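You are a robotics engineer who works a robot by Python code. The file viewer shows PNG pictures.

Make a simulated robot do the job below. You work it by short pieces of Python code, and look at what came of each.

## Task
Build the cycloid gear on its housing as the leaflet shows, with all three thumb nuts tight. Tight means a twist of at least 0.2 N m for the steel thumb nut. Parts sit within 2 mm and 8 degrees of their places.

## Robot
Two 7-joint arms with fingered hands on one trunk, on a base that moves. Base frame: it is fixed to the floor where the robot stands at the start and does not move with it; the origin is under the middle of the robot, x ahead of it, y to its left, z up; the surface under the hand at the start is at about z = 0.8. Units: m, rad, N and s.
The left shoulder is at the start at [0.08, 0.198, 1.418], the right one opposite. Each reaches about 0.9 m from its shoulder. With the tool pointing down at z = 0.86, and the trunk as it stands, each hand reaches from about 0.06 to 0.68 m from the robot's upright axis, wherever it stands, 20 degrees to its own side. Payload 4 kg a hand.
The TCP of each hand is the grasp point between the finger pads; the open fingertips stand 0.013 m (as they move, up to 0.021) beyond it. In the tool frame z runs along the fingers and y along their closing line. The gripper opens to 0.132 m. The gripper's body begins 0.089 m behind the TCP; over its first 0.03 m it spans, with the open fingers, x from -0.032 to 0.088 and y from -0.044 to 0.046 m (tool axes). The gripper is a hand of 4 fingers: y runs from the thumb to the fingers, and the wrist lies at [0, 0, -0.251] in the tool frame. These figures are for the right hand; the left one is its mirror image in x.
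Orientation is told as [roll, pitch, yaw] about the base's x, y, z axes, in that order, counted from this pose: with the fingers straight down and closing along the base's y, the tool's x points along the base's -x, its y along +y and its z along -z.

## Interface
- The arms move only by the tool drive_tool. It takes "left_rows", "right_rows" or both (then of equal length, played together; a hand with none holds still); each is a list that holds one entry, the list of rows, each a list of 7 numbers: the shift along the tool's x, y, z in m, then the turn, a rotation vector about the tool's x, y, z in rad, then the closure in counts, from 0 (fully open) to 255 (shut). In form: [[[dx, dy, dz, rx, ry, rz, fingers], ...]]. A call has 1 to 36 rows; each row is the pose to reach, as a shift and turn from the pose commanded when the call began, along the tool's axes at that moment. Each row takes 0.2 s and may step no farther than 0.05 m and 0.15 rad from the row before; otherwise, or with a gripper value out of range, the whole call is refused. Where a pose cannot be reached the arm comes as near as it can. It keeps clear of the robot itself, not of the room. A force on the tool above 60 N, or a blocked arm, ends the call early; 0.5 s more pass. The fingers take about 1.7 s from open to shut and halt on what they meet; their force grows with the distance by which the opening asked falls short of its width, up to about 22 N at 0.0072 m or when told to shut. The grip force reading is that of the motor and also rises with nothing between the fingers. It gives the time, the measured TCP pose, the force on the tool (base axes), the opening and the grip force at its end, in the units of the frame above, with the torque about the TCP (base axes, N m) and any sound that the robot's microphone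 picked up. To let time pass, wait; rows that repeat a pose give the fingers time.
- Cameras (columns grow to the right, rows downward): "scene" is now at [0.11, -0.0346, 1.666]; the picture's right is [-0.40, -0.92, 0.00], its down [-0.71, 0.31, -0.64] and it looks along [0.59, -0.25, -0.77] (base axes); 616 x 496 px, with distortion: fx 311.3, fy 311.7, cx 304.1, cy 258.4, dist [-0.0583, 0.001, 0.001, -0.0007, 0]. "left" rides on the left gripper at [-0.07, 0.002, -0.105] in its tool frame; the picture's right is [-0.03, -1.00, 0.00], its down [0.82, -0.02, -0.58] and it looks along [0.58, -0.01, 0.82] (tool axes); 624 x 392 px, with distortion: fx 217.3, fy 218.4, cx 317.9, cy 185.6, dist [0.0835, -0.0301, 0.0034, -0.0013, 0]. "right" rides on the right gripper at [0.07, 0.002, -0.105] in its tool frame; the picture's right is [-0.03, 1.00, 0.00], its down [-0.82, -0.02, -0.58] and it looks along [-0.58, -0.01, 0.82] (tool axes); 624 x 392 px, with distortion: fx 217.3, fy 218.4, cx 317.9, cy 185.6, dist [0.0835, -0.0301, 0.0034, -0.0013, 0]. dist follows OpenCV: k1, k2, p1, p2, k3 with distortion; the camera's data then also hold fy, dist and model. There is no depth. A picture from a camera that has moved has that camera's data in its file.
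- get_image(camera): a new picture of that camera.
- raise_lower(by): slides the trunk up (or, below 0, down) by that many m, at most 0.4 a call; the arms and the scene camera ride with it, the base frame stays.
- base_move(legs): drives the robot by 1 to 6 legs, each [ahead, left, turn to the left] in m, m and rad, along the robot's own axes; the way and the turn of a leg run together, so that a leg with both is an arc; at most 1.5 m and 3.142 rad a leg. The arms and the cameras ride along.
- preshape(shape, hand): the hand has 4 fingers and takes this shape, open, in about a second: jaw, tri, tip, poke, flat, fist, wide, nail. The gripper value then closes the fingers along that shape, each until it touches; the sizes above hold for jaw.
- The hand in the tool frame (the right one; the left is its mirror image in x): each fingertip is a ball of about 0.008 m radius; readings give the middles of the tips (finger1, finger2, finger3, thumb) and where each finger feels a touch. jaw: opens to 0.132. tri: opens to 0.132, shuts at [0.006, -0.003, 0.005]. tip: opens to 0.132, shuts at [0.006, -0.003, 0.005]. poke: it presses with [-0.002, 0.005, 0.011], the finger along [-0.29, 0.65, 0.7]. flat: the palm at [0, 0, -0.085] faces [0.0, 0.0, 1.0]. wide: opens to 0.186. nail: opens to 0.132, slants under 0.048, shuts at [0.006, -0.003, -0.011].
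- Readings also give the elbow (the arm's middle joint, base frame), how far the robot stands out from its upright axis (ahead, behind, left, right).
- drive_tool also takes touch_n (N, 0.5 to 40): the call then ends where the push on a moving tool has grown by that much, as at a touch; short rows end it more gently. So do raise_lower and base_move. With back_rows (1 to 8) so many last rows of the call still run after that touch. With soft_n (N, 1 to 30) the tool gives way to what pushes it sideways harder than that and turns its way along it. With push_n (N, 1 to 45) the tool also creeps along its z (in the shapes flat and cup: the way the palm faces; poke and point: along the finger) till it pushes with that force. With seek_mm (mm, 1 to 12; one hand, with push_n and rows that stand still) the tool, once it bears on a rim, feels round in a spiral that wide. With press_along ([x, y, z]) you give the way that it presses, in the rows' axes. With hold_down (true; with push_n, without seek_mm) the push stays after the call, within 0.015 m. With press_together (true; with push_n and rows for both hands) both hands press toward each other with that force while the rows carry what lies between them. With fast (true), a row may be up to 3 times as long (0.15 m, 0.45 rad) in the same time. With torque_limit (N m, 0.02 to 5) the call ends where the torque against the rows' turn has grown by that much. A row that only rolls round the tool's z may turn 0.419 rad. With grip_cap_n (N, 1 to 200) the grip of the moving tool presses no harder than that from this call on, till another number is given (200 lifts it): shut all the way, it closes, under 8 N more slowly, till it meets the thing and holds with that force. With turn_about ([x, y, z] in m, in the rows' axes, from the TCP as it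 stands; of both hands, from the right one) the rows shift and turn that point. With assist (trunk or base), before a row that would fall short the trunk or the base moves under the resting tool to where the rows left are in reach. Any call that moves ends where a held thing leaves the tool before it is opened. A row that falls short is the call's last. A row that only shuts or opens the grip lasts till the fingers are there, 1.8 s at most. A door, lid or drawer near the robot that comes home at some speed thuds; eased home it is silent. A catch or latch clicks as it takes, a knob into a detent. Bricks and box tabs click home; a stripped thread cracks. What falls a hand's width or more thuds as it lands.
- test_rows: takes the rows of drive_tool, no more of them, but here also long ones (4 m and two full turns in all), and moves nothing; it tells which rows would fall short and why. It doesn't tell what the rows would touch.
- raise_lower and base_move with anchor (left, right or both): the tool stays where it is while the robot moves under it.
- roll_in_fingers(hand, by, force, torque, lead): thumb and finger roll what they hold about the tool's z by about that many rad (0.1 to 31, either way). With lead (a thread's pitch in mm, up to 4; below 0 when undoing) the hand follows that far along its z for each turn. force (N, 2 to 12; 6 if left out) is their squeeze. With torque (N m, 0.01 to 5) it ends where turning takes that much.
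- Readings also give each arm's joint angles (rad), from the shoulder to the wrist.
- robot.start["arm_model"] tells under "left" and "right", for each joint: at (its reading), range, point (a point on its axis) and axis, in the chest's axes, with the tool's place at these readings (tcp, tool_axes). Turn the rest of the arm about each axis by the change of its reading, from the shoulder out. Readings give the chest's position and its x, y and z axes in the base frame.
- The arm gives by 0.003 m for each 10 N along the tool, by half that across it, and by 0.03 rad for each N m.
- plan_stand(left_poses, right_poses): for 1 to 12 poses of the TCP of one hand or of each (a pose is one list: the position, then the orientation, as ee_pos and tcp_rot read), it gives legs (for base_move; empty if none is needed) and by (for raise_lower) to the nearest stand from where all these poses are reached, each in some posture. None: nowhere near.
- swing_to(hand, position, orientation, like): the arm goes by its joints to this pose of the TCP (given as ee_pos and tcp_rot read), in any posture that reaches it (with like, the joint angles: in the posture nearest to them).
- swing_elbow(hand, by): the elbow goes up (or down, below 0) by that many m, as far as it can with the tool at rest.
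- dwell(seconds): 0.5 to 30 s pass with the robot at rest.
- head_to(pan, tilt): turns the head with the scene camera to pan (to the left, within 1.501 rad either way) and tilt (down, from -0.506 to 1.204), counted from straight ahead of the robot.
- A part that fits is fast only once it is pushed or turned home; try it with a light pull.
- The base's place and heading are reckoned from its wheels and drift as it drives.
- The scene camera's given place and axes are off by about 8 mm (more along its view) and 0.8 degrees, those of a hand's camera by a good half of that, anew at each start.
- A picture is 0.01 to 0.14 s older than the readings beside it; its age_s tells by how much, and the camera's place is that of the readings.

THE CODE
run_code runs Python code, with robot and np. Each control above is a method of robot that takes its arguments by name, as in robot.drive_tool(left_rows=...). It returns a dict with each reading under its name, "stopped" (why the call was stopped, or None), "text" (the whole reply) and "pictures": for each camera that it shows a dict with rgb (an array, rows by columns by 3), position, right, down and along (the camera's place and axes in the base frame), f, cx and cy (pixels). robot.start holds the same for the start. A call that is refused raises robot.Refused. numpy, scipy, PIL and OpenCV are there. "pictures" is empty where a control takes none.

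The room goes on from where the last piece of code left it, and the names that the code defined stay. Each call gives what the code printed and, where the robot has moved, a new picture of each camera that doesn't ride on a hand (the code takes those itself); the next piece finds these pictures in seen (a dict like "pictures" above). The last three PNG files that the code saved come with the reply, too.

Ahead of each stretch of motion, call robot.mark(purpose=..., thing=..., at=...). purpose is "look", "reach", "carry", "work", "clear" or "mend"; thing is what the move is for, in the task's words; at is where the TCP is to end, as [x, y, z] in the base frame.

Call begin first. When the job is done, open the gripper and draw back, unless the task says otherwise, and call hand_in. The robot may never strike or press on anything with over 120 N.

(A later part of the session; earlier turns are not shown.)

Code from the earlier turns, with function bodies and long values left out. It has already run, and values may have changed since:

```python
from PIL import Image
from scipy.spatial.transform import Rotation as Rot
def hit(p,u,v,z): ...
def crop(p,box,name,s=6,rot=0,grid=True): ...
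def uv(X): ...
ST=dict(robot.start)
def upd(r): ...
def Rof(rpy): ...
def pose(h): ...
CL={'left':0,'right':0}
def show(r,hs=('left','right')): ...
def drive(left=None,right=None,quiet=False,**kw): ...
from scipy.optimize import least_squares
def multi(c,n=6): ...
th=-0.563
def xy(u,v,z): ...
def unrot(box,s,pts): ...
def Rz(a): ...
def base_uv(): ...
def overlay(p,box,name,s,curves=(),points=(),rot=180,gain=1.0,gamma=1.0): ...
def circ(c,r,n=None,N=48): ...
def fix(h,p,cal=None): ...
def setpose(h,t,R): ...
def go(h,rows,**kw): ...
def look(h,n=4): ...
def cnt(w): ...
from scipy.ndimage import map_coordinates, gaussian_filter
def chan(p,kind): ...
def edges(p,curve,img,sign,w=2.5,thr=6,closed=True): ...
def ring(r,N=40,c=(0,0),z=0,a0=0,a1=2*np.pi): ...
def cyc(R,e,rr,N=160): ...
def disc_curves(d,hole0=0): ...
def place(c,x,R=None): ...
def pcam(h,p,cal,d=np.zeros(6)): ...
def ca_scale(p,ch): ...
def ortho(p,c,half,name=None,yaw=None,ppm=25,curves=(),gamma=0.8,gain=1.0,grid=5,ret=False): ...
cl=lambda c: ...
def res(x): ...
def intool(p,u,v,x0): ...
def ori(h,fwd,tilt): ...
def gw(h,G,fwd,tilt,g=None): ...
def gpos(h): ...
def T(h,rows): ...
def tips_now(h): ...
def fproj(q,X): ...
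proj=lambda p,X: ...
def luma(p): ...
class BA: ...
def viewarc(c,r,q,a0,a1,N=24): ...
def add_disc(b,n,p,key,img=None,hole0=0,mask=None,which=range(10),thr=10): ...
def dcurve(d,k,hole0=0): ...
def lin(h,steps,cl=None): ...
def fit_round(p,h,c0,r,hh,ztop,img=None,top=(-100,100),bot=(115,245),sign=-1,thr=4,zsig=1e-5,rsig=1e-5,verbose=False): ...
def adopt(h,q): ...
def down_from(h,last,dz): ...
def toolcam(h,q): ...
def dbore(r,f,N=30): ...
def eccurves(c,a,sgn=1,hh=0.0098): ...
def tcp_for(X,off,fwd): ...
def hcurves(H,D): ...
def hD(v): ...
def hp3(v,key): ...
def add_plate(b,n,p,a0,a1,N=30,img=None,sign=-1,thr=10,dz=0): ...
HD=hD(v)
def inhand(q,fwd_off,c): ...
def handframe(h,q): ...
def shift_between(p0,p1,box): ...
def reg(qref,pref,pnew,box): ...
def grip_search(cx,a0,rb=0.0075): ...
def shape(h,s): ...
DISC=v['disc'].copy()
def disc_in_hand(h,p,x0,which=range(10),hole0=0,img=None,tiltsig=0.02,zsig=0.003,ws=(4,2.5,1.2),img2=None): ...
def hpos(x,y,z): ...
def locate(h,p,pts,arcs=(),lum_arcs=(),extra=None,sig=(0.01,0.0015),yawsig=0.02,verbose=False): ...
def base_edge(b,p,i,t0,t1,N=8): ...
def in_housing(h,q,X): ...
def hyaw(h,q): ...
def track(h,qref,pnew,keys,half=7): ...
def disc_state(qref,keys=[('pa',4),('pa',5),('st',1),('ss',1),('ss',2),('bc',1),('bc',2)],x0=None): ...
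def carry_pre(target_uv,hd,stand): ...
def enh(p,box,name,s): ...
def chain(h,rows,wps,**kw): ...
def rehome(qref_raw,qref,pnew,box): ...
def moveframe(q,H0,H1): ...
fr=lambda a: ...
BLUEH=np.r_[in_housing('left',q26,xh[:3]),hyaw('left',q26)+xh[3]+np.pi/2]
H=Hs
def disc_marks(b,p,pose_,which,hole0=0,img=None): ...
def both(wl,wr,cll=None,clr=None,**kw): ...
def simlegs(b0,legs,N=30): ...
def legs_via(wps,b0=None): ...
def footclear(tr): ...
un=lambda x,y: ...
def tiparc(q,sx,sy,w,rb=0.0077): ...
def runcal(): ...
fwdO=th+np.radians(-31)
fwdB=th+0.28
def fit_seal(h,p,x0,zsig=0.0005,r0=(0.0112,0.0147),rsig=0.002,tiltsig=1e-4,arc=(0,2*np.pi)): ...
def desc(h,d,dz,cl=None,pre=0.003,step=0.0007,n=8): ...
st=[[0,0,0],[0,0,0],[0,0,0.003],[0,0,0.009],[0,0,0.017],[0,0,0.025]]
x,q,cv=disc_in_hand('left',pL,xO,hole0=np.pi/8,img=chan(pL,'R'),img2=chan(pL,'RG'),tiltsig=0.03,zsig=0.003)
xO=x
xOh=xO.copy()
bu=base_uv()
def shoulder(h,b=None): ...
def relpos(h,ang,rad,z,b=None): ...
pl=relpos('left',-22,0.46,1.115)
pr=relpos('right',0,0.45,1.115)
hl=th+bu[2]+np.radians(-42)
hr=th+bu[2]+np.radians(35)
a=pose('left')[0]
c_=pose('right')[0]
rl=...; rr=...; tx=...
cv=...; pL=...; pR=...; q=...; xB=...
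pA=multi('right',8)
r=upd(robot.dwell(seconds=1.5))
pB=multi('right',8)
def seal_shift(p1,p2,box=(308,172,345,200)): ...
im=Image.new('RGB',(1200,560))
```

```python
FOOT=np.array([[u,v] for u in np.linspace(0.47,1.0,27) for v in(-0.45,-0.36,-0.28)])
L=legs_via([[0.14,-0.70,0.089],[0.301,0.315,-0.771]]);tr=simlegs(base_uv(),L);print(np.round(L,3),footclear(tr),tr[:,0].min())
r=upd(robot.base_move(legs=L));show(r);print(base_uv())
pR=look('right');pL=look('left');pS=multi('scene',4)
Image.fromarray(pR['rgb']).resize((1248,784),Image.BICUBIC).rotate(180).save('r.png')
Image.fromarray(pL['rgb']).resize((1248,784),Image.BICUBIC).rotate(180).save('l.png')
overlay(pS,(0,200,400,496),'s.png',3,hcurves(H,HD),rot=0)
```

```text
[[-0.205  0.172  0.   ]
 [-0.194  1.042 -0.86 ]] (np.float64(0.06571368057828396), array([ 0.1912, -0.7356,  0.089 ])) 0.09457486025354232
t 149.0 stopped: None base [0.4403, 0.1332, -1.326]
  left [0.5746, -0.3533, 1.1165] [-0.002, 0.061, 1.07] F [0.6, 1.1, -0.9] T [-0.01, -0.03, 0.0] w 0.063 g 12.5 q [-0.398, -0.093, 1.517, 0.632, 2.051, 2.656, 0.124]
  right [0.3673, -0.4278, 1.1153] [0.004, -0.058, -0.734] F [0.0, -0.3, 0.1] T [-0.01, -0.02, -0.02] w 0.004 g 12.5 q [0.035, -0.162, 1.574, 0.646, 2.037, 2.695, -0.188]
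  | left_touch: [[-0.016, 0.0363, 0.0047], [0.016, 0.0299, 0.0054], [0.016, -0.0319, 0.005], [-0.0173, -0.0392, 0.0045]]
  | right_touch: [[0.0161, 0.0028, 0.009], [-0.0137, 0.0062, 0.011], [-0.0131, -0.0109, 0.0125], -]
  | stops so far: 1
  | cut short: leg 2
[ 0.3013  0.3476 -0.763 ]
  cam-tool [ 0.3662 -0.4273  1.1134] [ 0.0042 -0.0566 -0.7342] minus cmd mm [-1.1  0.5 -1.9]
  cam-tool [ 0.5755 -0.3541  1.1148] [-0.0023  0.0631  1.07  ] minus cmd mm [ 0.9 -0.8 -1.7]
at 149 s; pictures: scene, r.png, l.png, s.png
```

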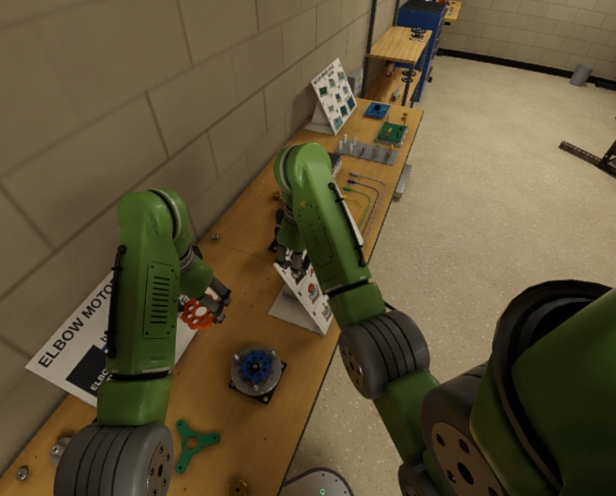

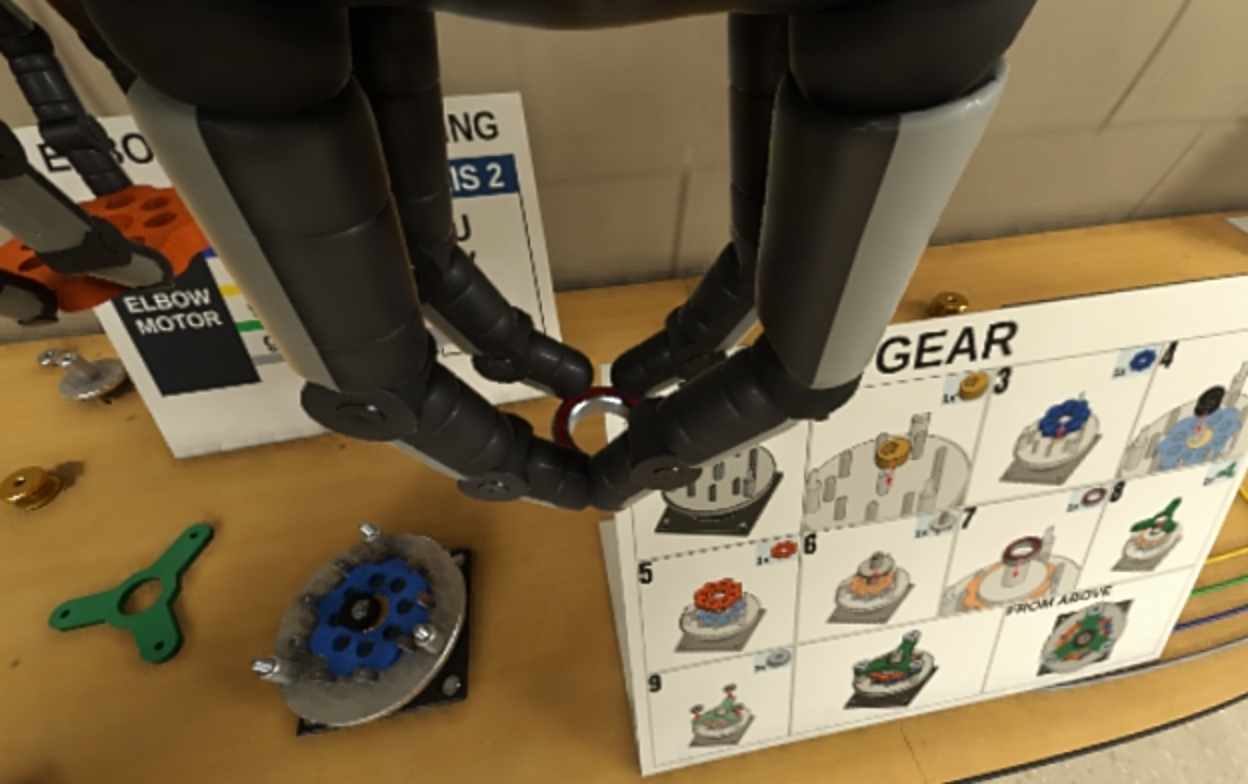

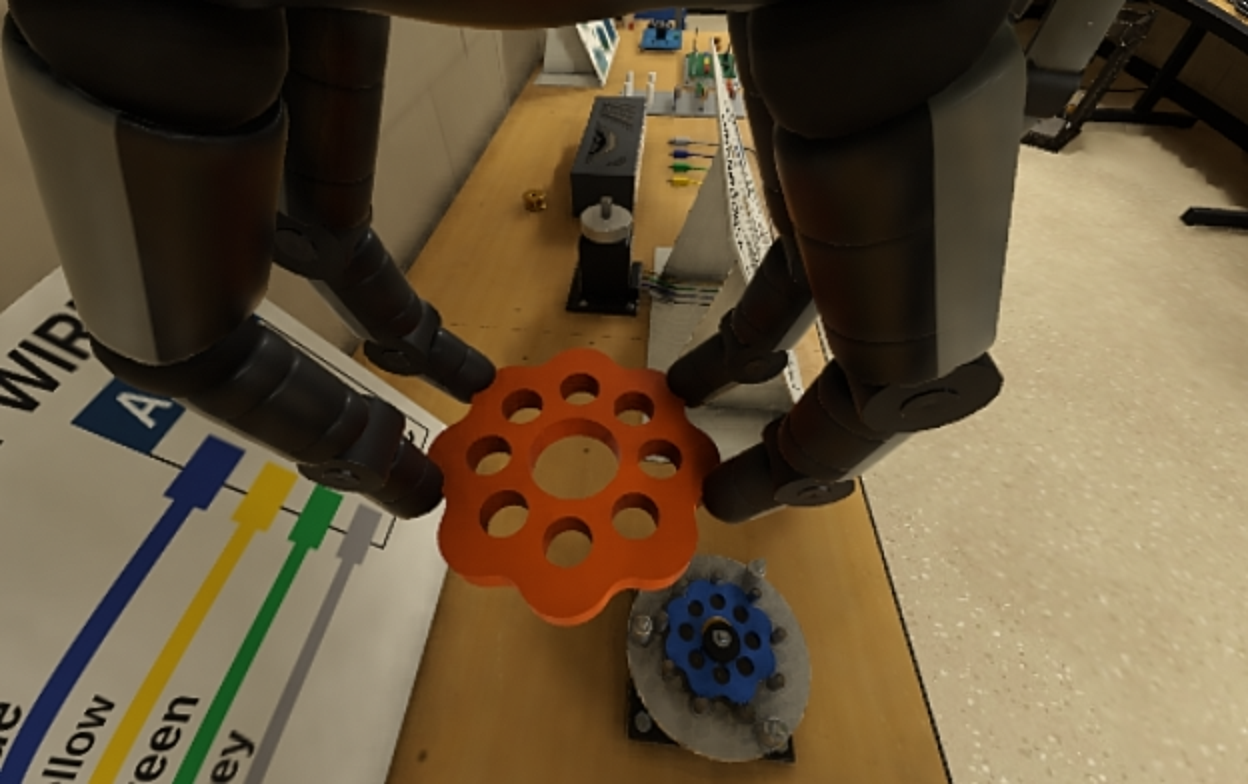

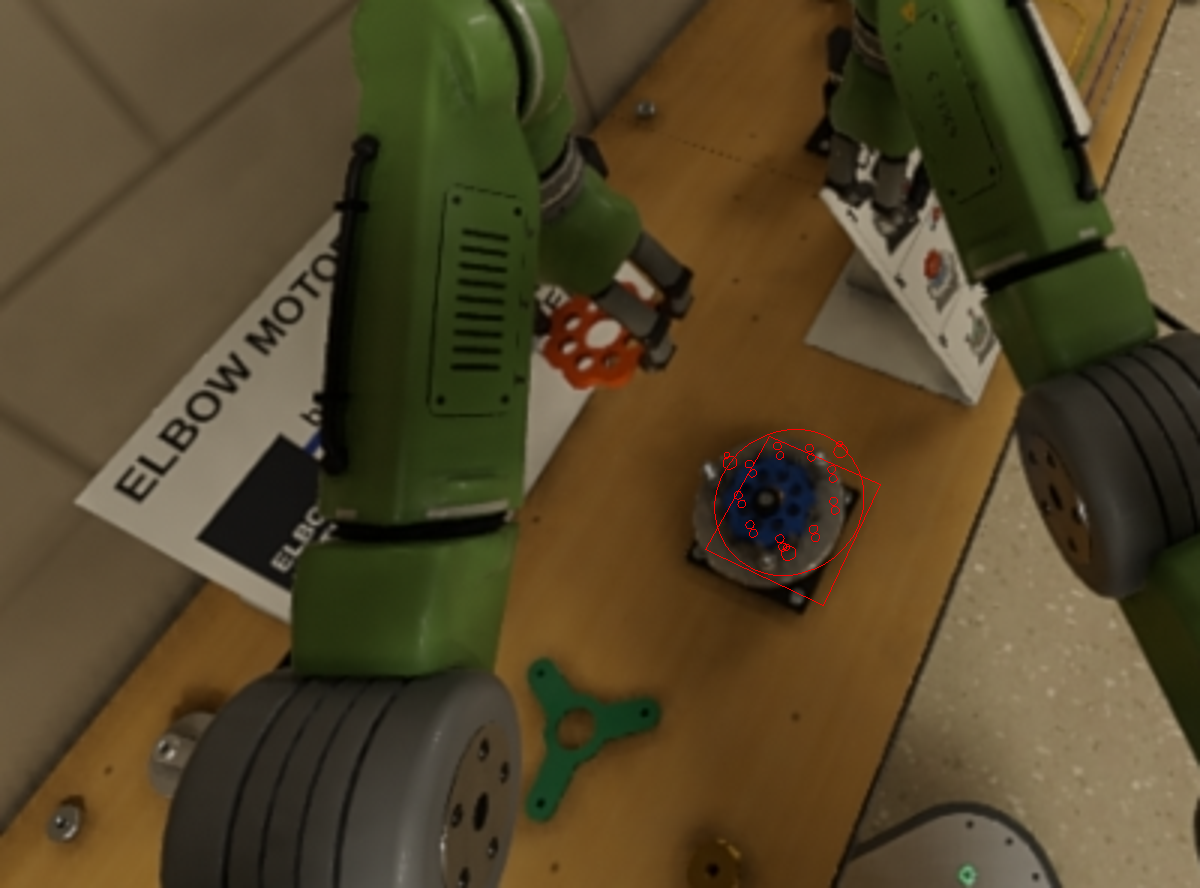

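```python
print(BLUEH)
H_old=H.copy()
c1=hit(pL,*un(722,638),H[2]+0.024);c2=hit(pR,*un(360,611),H[2]+0.024);print(c1,c2,H)
Hn=H.copy();Hn[:2]=(c1[:2]+c2[:2])/2
overlay(pL,(205,0,325,125),'l.png',8,hcurves(Hn,HD));overlay(pR,(380,15,510,140),'r.png',8,hcurves(Hn,HD))
```

```text
[ 0.0028 -0.0006  0.0108 -0.0059]
[ 0.5014 -0.3095  0.8747] [ 0.4961 -0.3101  0.8747] [ 0.491  -0.3018  0.8507 -2.1488]
at 149 s; pictures: l.png, r.png
```

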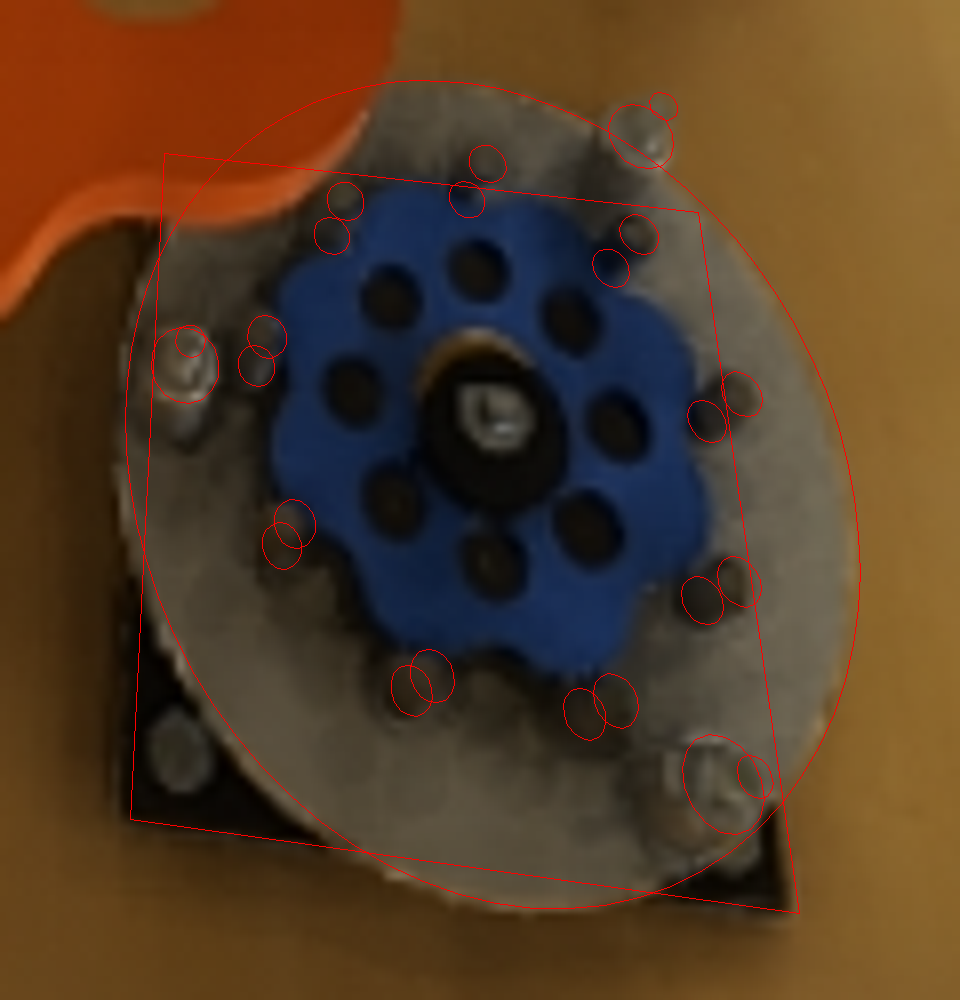

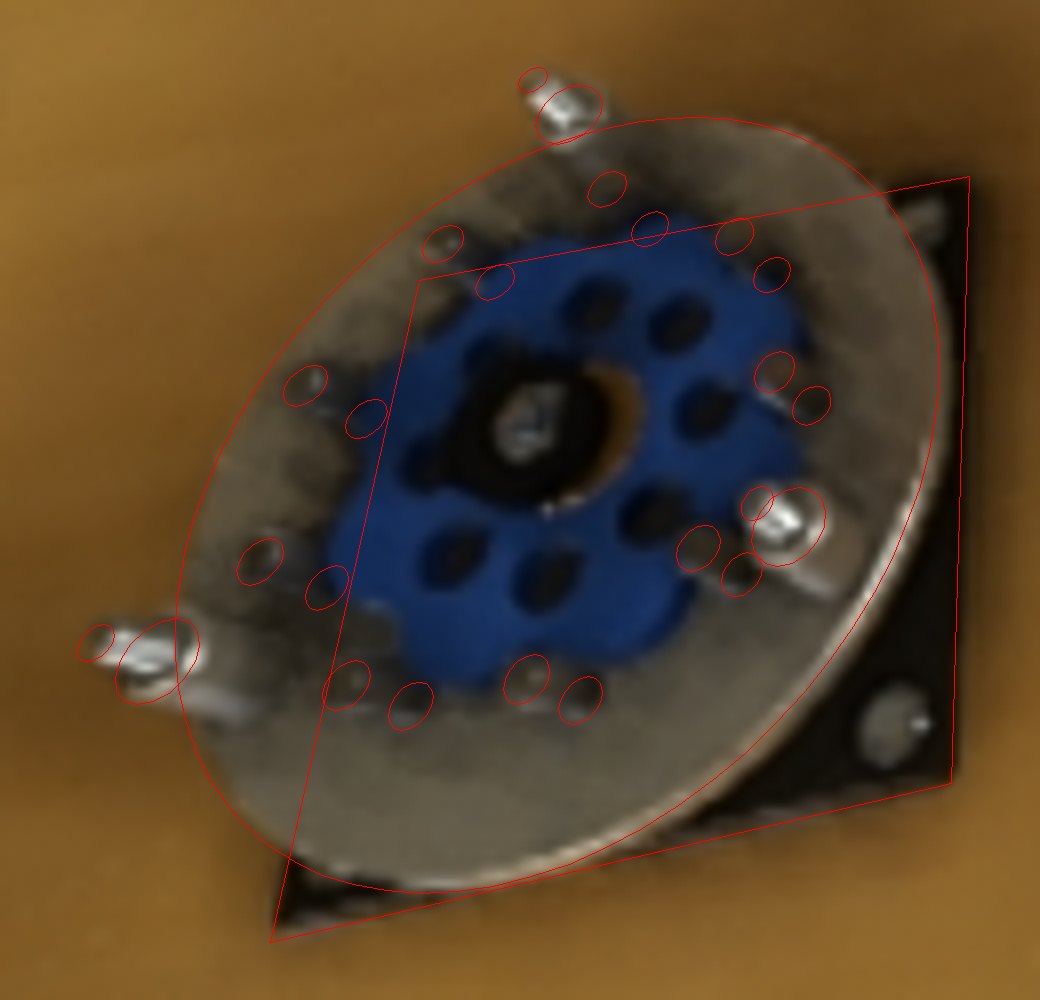

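```python
def bluemarks(b,n,p,which=range(2,10),img=None,thr=5,mask=None):
    for k in which: b.edge(n,lambda v,q,k=k:place(dcurve(DISC,k,0),BLUEH)@Rz(v['H'][3]).T+v['H'][:3],chan(p,'B') if img is None else img,-1,thr=thr,mask=mask)
b=BA();b.var('H',Hn,[.01,.01,.001,.03]);b.pic('l','left',pL,(0.001,0.002));b.pic('r','right',pR,(0.001,0.002))
for k,u in unrot((205,0,325,125),8,{('ss',0):(183,368),('ss',1):(712,795),('ss',2):(638,140),('bc',1):(118,815),('bc',2):(790,910)}).items(): b.point('l',lambda v,q,k=k:hp3(v,k),u,0.7)
for k,u in unrot((380,15,510,140),8,{('ss',0):(572,115),('ss',1):(162,660),('ss',2):(788,528),('bc',0):(975,180),('bc',3):(955,780),('bc',2):(272,935)}).items(): b.point('r',lambda v,q,k=k:hp3(v,k),u,0.7)
b.solve(verbose=False);bluemarks(b,'l',pL);bluemarks(b,'r',pR,[2,3,7,8,9]);v_=b.solve((2,1.2))
H=v_['H'].copy();HY=H[3];HF=HY+np.pi/2
dH=H[:3]-H_old[:3]
xO,q,cv=disc_in_hand('left',pL,xOh,hole0=np.pi/8,img=chan(pL,'R'),img2=chan(pL,'RG'),tiltsig=0.03,zsig=0.003)
fw=HY-(xO[3]-np.pi/8)
tL=tcp_for(hpos(-0.003,0,0.060),xO[:3],fw)
tR=np.array([0.295,-0.3035,0.90])+dH;u_=uv(tR)
a=uv(pose('right')[0])
rl,rr=both([([tL[0],tL[1],1.0],ori('left',fw,0.02)),(tL,ori('left',fw,0))],[(xy(u_[0]+0.04,u_[1]-0.015,1.07),ori('right',-0.35,0.04)),(tR,ori('right',-0.049,0))],vmax=0.03)
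tx=robot.test_rows(left_rows=[rl],right_rows=[rr])['text'].split('\n')[0];print(len(rl),tx,uv(tL),u_)
```

```text
H [ 0.4999 -0.3103  0.8501 -2.1533] +- [0.85 0.81 0.76 3.27]
dl [-0.0002 -0.      0.0002  0.0006  0.0001  0.0002] +- [0.82 0.79 0.84 1.85 1.88 1.9 ]
dr [ 0.0002  0.0001  0.0003  0.0002 -0.0006 -0.0002] +- [0.82 0.79 0.87 1.81 1.85 1.87]
edge med 0.33 199
pt rms 0.69 1.6
  disc in hand mm [-0.86 -9.68 -2.64] deg [22.5   0.21 -0.05] med 0.3 189
10 every row is in reach [ 0.5873 -0.0023  0.9127] [ 0.4235 -0.1016  0.8995]
at 149 s; pictures: scene
```

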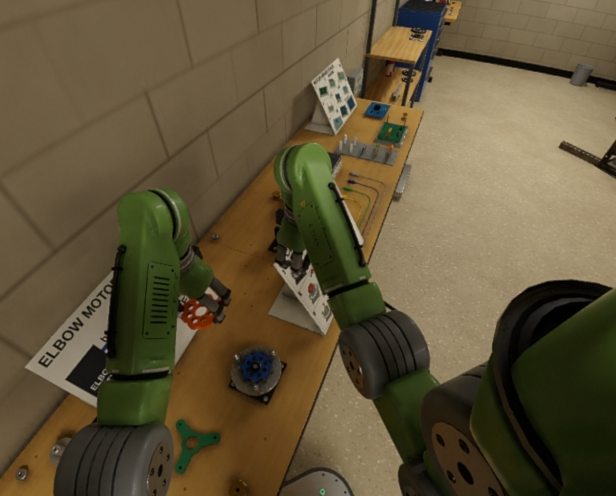

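```python
tR=xy(0.437,-0.095,0.895);u_=uv(tR)
rl,rr=both([([tL[0],tL[1],1.0],ori('left',fw,0.02)),(tL,ori('left',fw,0))],[(xy(u_[0]+0.03,u_[1]-0.015,1.07),ori('right',-0.35,0.04)),(tR,ori('right',0.0,0))],vmax=0.03)
tx=robot.test_rows(left_rows=[rl],right_rows=[rr])['text'].split('\n')[0];print(len(rl),tx)
assert tx.startswith('every')
robot.mark(purpose='carry',thing='orange disc',at=list(map(float,tcp_for(hpos(-0.003,0,0.021),xO[:3],fw))))
r=drive(left=rl,right=rr)
if r['stopped'] is None: setpose('left',tL,Rof(ori('left',fw,0)));setpose('right',tR,Rof(ori('right',0,0)))
pL=look('left');pR=look('right')
overlay(pL,(220,40,440,260),'l.png',5,hcurves(H,HD),gamma=0.75)
overlay(pR,(250,190,410,330),'r.png',7,hcurves(H,HD),gamma=0.8)
```

```text
10 every row is in reach
t 152.2 stopped: None base [0.4403, 0.1332, -1.326]
  left [0.4958, -0.3157, 0.9118] [0.001, 0.001, 0.987] F [0.5, -1.1, -0.1] T [0.02, 0.0, 0.03] w 0.0629 g 13.3 q [-0.599, -0.119, 1.028, 0.813, 2.403, 2.135, 0.609]
  right [0.3193, -0.3146, 0.8952] [-0.001, -0.001, -0.005] F [0.5, -0.7, -0.1] T [0.01, -0.01, -0.03] w 0.0039 g 13.0 q [0.08, -0.621, 1.133, 1.232, 2.388, 2.162, -0.59]
  | left_touch: [[-0.0159, 0.0359, 0.0048], [0.016, 0.0287, 0.0056], [0.0164, -0.0325, 0.0047], [-0.0164, -0.0389, 0.005]]
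  | right_touch: [[0.0155, 0.0029, 0.0087], [-0.0141, 0.0054, 0.0123], [-0.014, -0.0107, 0.0125], [0.0168, -0.0003, 0.0077]]
  | left joints allow a turn about the tool's z of: [3.84, -2.443]
  | right joints allow a turn about the tool's z of: [3.665, -2.618]
  | stops so far: 1
  cam-tool [ 0.4963 -0.3163  0.9125] [-0.0023  0.0004  0.9885] minus cmd mm [ 0.8 -0.9 -0.2]
  cam-tool [ 0.3181 -0.3146  0.893 ] [-0.0018 -0.0006 -0.0053] minus cmd mm [-0.8 -1.  -2. ]
at 152 s; pictures: scene, l.png, r.png
```

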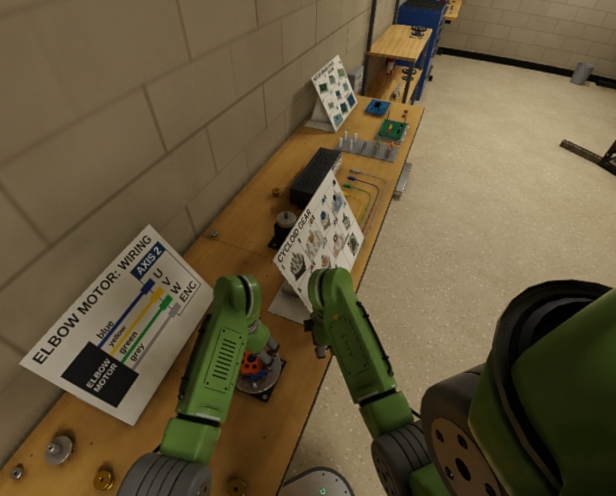

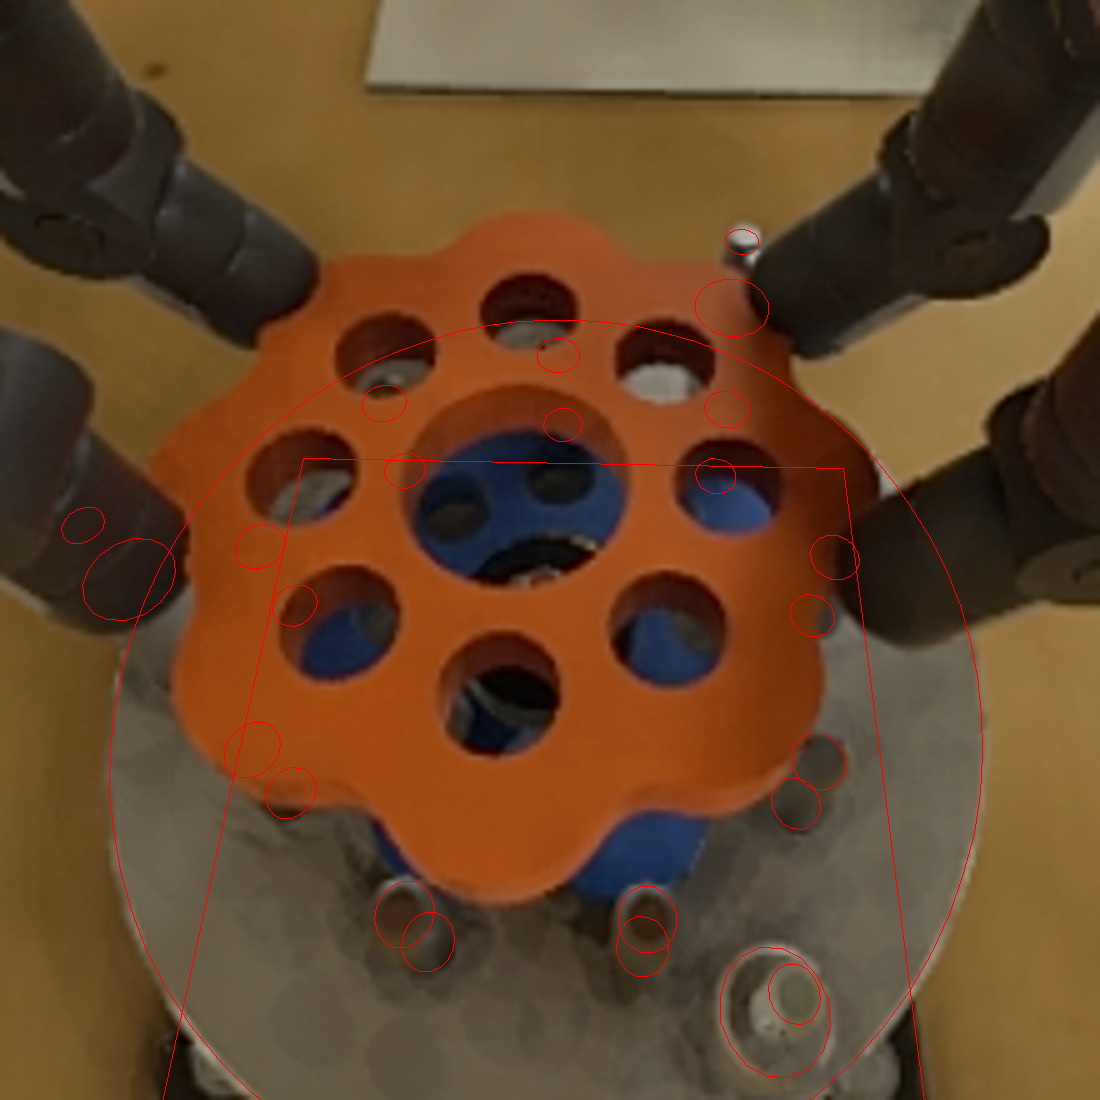

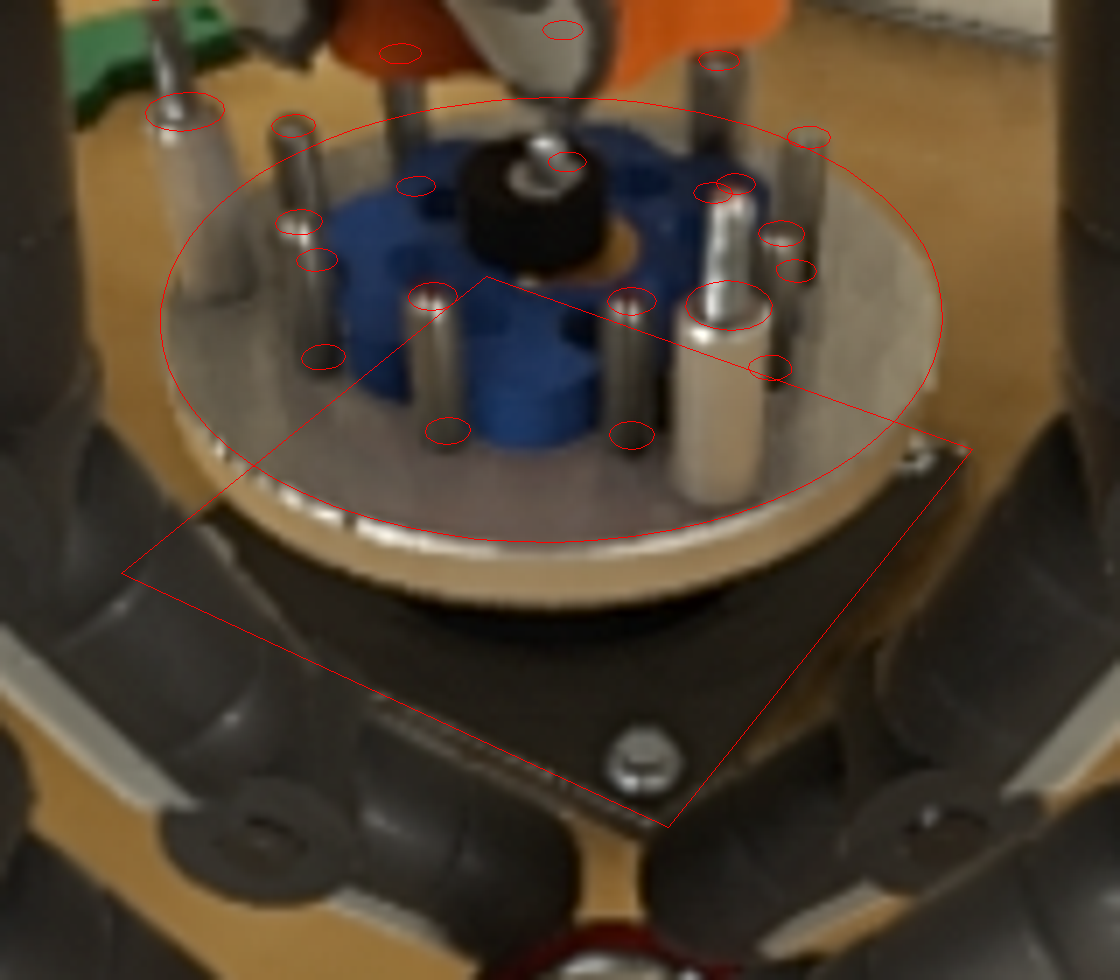

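```python
boxL=(230,10,430,140)
overlay(pL,boxL,'l.png',7,[],[hp3({'H':H},k) for k in [('pa',4),('pa',5),('pa',6),('ss',1),('st',1),('bc',1),('bc',2)]],gamma=0.65)
```

```text
at 152 s; pictures: l.png
```

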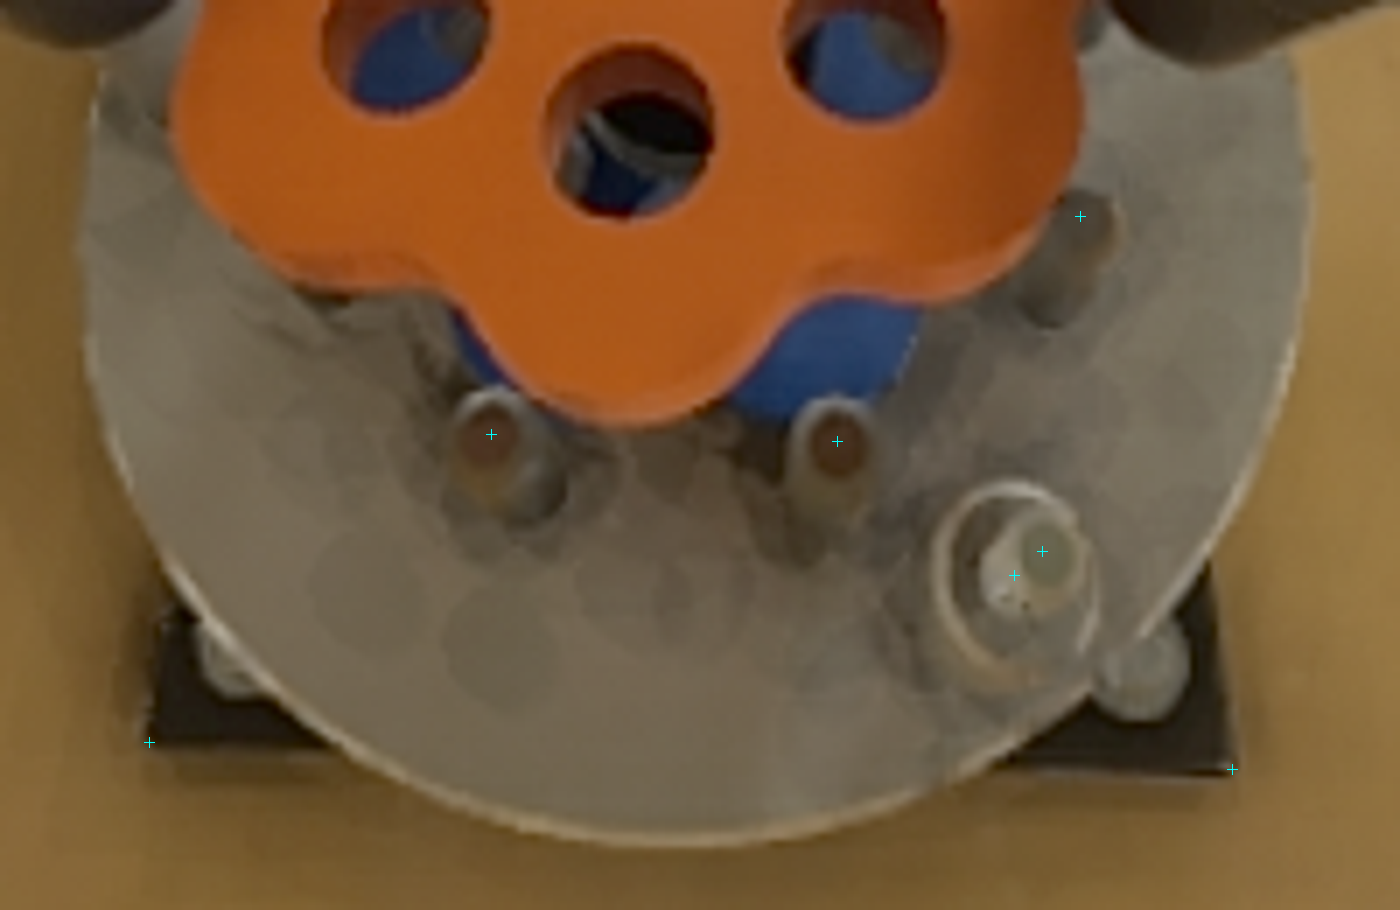

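```python
pts=unrot(boxL,7,{('pa',4):(489,436),('pa',5):(838,443),('pa',6):(1083,220),('ss',1):(1016,580),('st',1):(1046,553),('bc',1):(146,745),('bc',2):(1236,773)})
pts.update(unrot((220,40,440,260),5,{('st',2):(743,237)}))
qL=locate('left',pL,pts)
xO,q,cv=disc_in_hand('left',pL,xO,hole0=np.pi/8,img=chan(pL,'R'),img2=chan(pL,'RG'),tiltsig=0.03,zsig=0.003,which=range(0,10))
d=in_housing('left',qL,xO[:3]);ya=hyaw('left',qL)+xO[3]+np.pi/2-np.pi/8
print('disc top in housing mm',d*1000,'yaw err deg',np.degrees(ya))
qO1=qL
def corr(h,dX,dyaw=0,off=(0,0,0),fr=(0.5,0.85,1.0),cl=None):
    """rows: shift dX (housing axes) and turn dyaw about the in-hand point off"""
    p0,R0=pose(h);o=R0@Rof(ori(h,np.pi/2,0)).T@np.array(off);rows=[];cl=CL[h] if cl is None else cl
    for f in fr:
        fx,fz=(f,f) if np.isscalar(f) else f
        M=Rz(dyaw*fx);t=Rz(H[3])@(np.array(dX)*[fx,fx,fz])+o-M@o
        rows.append([*map(float,R0.T@t),*map(float,Rot.from_matrix(R0.T@M@R0).as_rotvec()),float(cl)])
    return rows
r=go('left',corr('left',np.array([-0.003,0,0.0385])-d,-ya,xO[:3],[(0.7,0.3),(1,0.65),(1,0.9),(1,1)]))
pL=look('left');pR=look('right')
overlay(pL,boxL,'l.png',7,[],[hp3({'H':H},k) for k in [('pa',4),('pa',5),('pa',6),('ss',1),('st',1),('bc',1),('bc',2)]],gamma=0.65)
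overlay(pL,(220,60,440,250),'l2.png',5,hcurves(H,HD),gamma=0.7)
crop(pR,(260,230,400,345),'r.png',8,180,False)
```

```text
located: d mm [-0.1 -0.3 -1.   0.1 -0.1  1.3] sd [0.18 0.12 0.5  1.42 1.41 2.94] pt res [-0.1 -0.   0.2 -0.3 -0.2  0.8 -0.1  0.3  0.2 -0.6  0.1 -0.1  0.1 -0.2 -0.2 -0.5]
  disc in hand mm [-0.89 -9.7  -2.48] deg [22.44 -0.06 -0.01] med 0.17 221
disc top in housing mm [-2.3604  1.2423 58.9387] yaw err deg 0.02102177652183072
t 153.5 stopped: None base [0.4403, 0.1332, -1.326]
  left [0.4964, -0.3144, 0.8914] [0.001, -0.001, 0.987] F [-0.2, -0.7, -0.2] T [0.0, -0.02, -0.03] w 0.0629 g 13.0 q [-0.599, -0.103, 0.967, 0.815, 2.442, 2.066, 0.649]
  | left_touch: [[-0.0163, 0.0363, 0.0049], [0.0162, 0.0292, 0.0048], [0.0155, -0.0333, 0.0047], [-0.0175, -0.0391, 0.0055]]
  | right_touch: [[0.0161, 0.0031, 0.0088], [-0.0139, 0.006, 0.0118], [-0.0135, -0.0109, 0.013], [0.0169, -0.0016, 0.0081]]
  | left joints allow a turn about the tool's z of: [3.84, -2.443]
  | stops so far: 1
  cmd [ 0.4948 -0.3142  0.8923] [0.     0.     0.9879] reading-cmd mm [ 1.6 -0.2 -0.9]
  cam-tool [ 0.4963 -0.3156  0.8911] [-0.0004  0.0009  0.9886] minus cmd mm [ 1.5 -1.4 -1.2]
  cam-tool [ 0.318  -0.3145  0.8931] [-0.0018 -0.0007 -0.0053] minus cmd mm [-0.9 -0.9 -1.9]
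at 154 s; pictures: scene, l.png, l2.png, r.png
```

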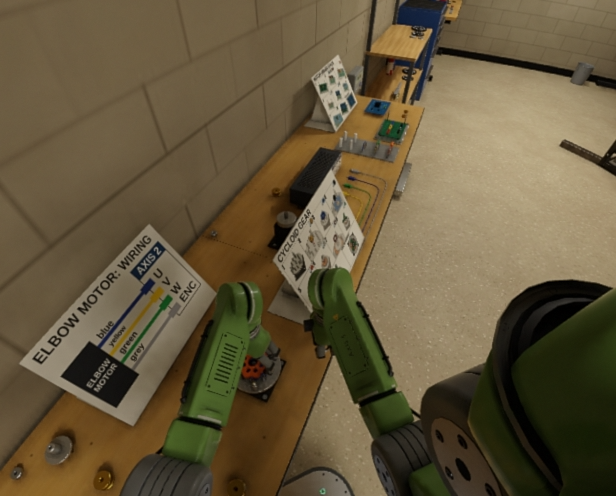

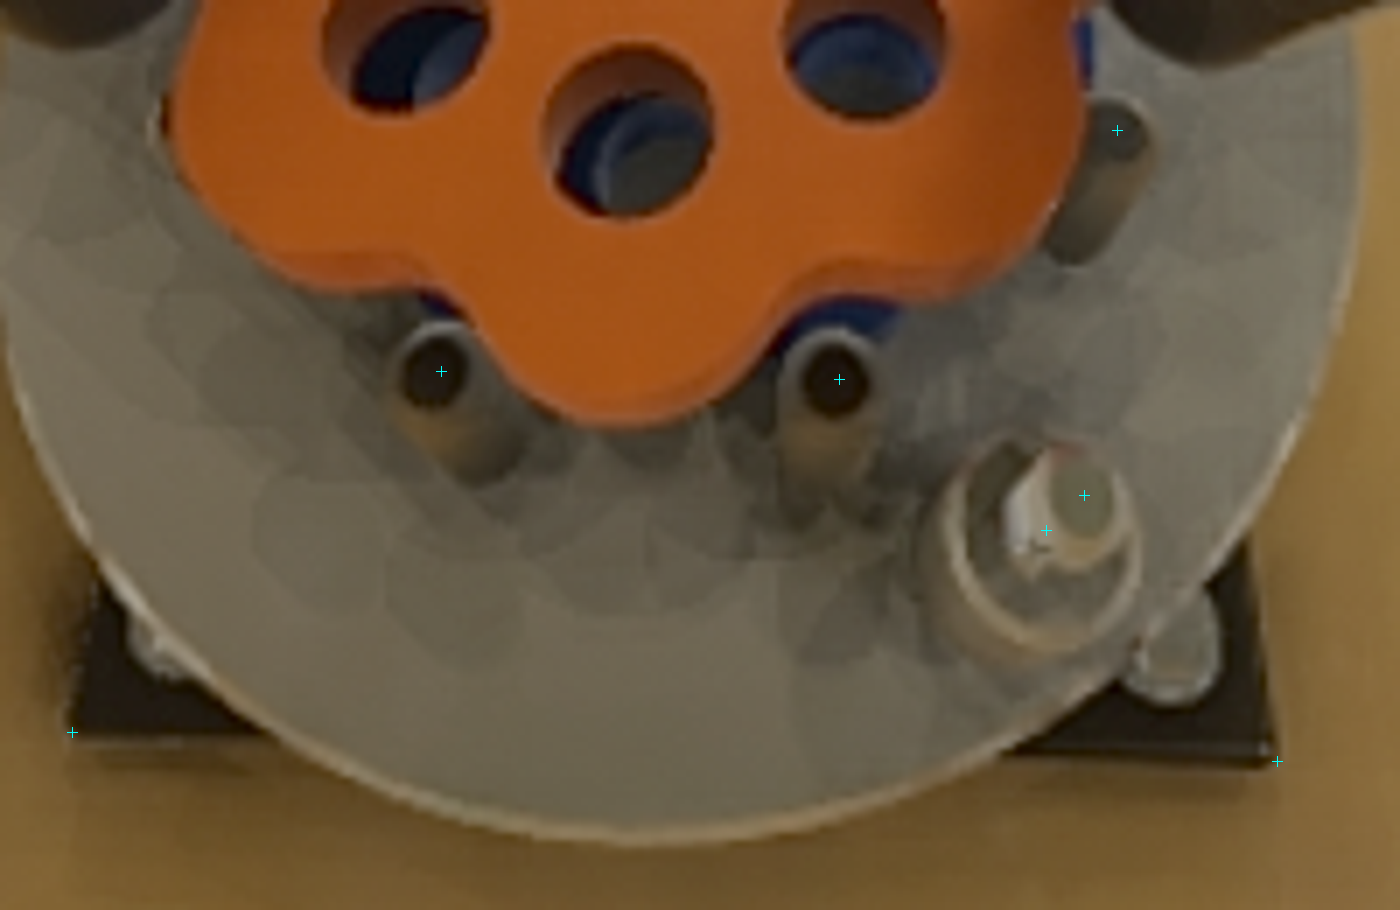

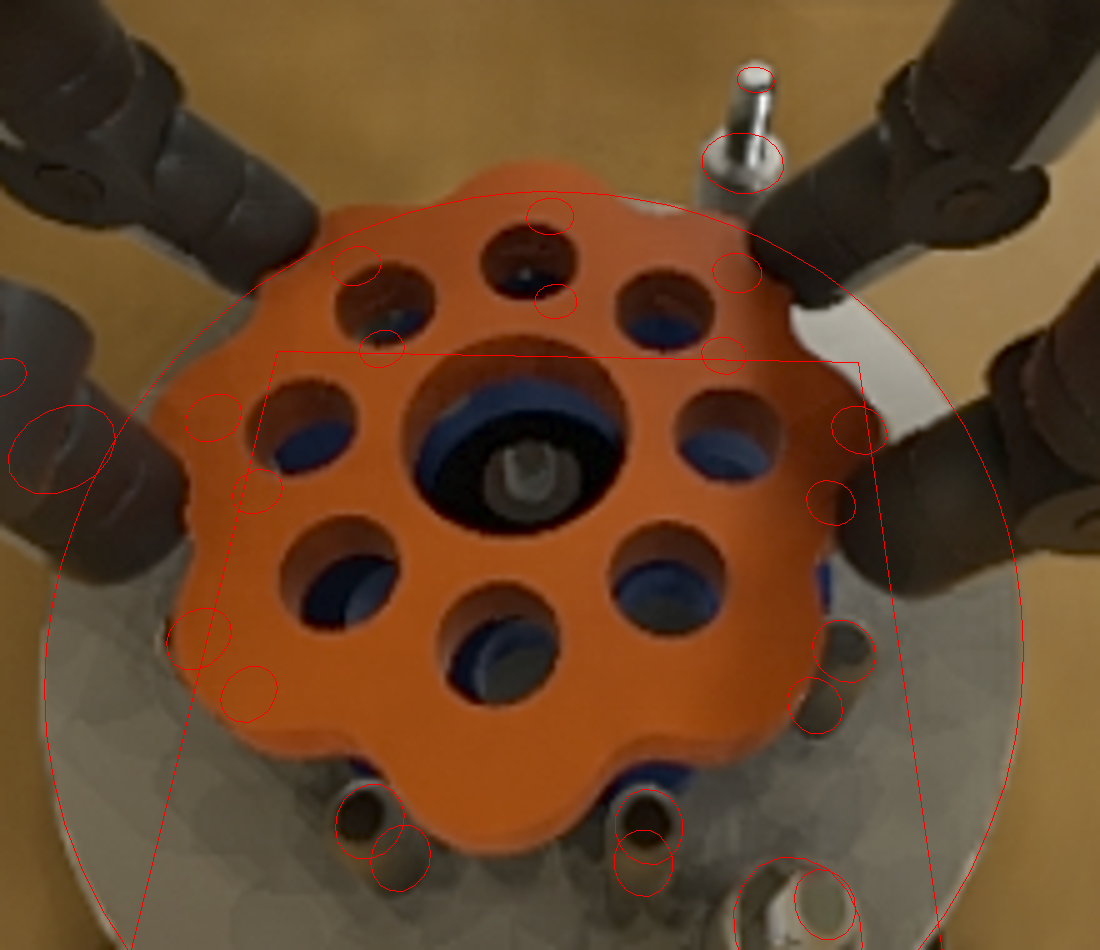

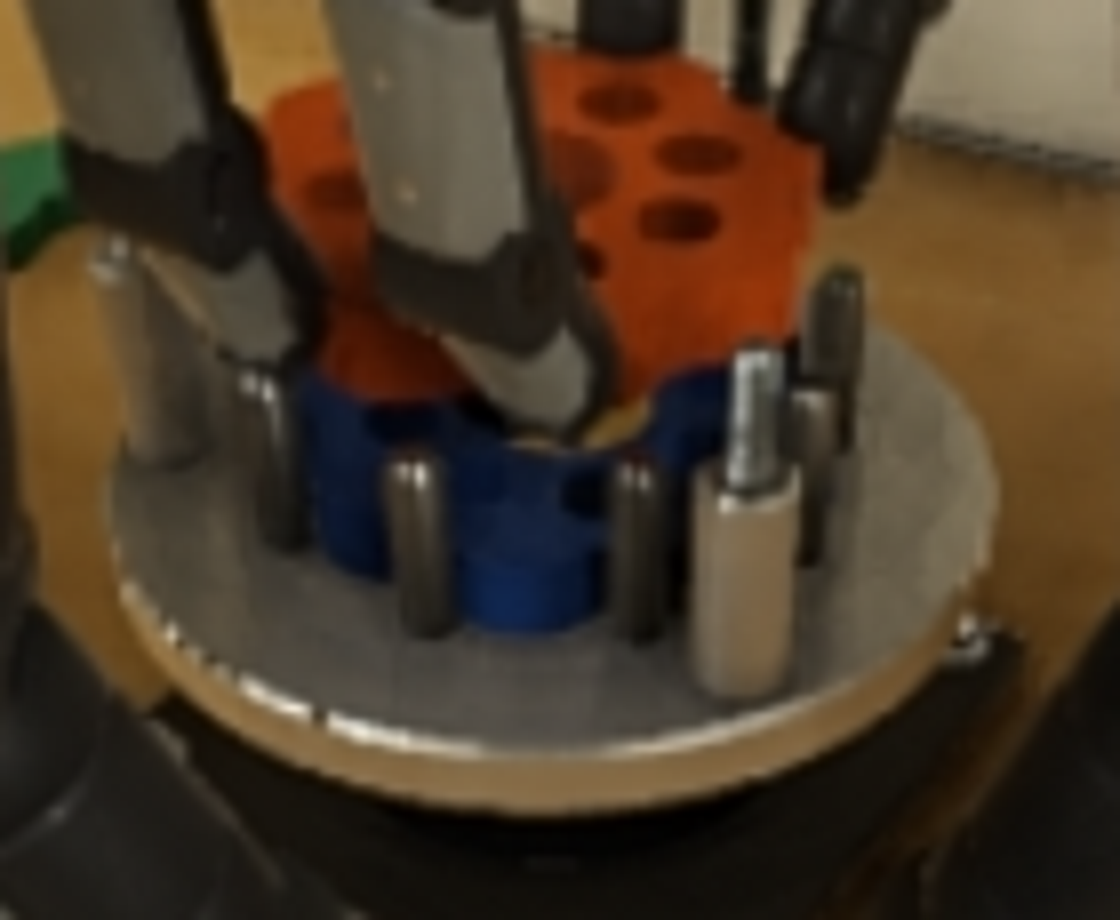

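```python
pts=unrot(boxL,7,{('pa',4):(434,372),('pa',5):(835,381),('pa',6):(1115,132),('ss',1):(1043,540),('st',1):(1082,497),('bc',1):(70,735),('bc',2):(1273,756)})
pts.update(unrot((220,60,440,250),5,{('st',2):(755,76),('ss',2):(742,161)}))
qL=locate('left',pL,pts)
xO,q,cv=disc_in_hand('left',pL,xO,hole0=np.pi/8,img=chan(pL,'R'),img2=chan(pL,'RG'),tiltsig=0.03,zsig=0.003,which=range(0,10))
d=in_housing('left',qL,xO[:3]);ya=hyaw('left',qL)+xO[3]+np.pi/2-np.pi/8
print('disc top in housing mm',d*1000,'yaw err deg',np.degrees(ya))
print('tips in housing',[(Rz(H[3]).T@(qL['t']+qL['R']@np.array(f)-H[:3])*1000).round(1) for f in ST['left_fingertips']])
qO2=qL
overlay(qL,(290,125,370,190),'l.png',12,[cl(ring(0.0122,40,(-0.003,0),0.0202))@Rz(H[3]).T+H[:3],cl(ring(0.0056,40,(0,0),0.0202))@Rz(H[3]).T+H[:3],cl(ring(0.002,40,(0,0),0.026))@Rz(H[3]).T+H[:3]],gamma=0.55)
```

```text
located: d mm [-0.4 -0.1 -0.6  0.8 -0.5  1.2] sd [0.13 0.09 0.31 1.38 1.37 2.13] pt res [-0.2 -0.6 -0.1 -0.3 -0.1  0.2  0.   2.   0.2 -0.7  0.8  0.2 -0.6 -1.8  0.1 -0.6  0.  -0. ]
  disc in hand mm [-0.91 -9.65 -2.49] deg [22.45 -0.11  0.07] med 0.22 236
disc top in housing mm [-2.997   0.5188 37.8648] yaw err deg 0.03104819926983661
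tips in housing [array([-11.9, -40.3,  35.4]), array([ 25. , -33.7,  35.2]), array([24.7, 35.2, 34.7]), array([-11.9,  42.8,  34.9])]
at 154 s; pictures: l.png
```

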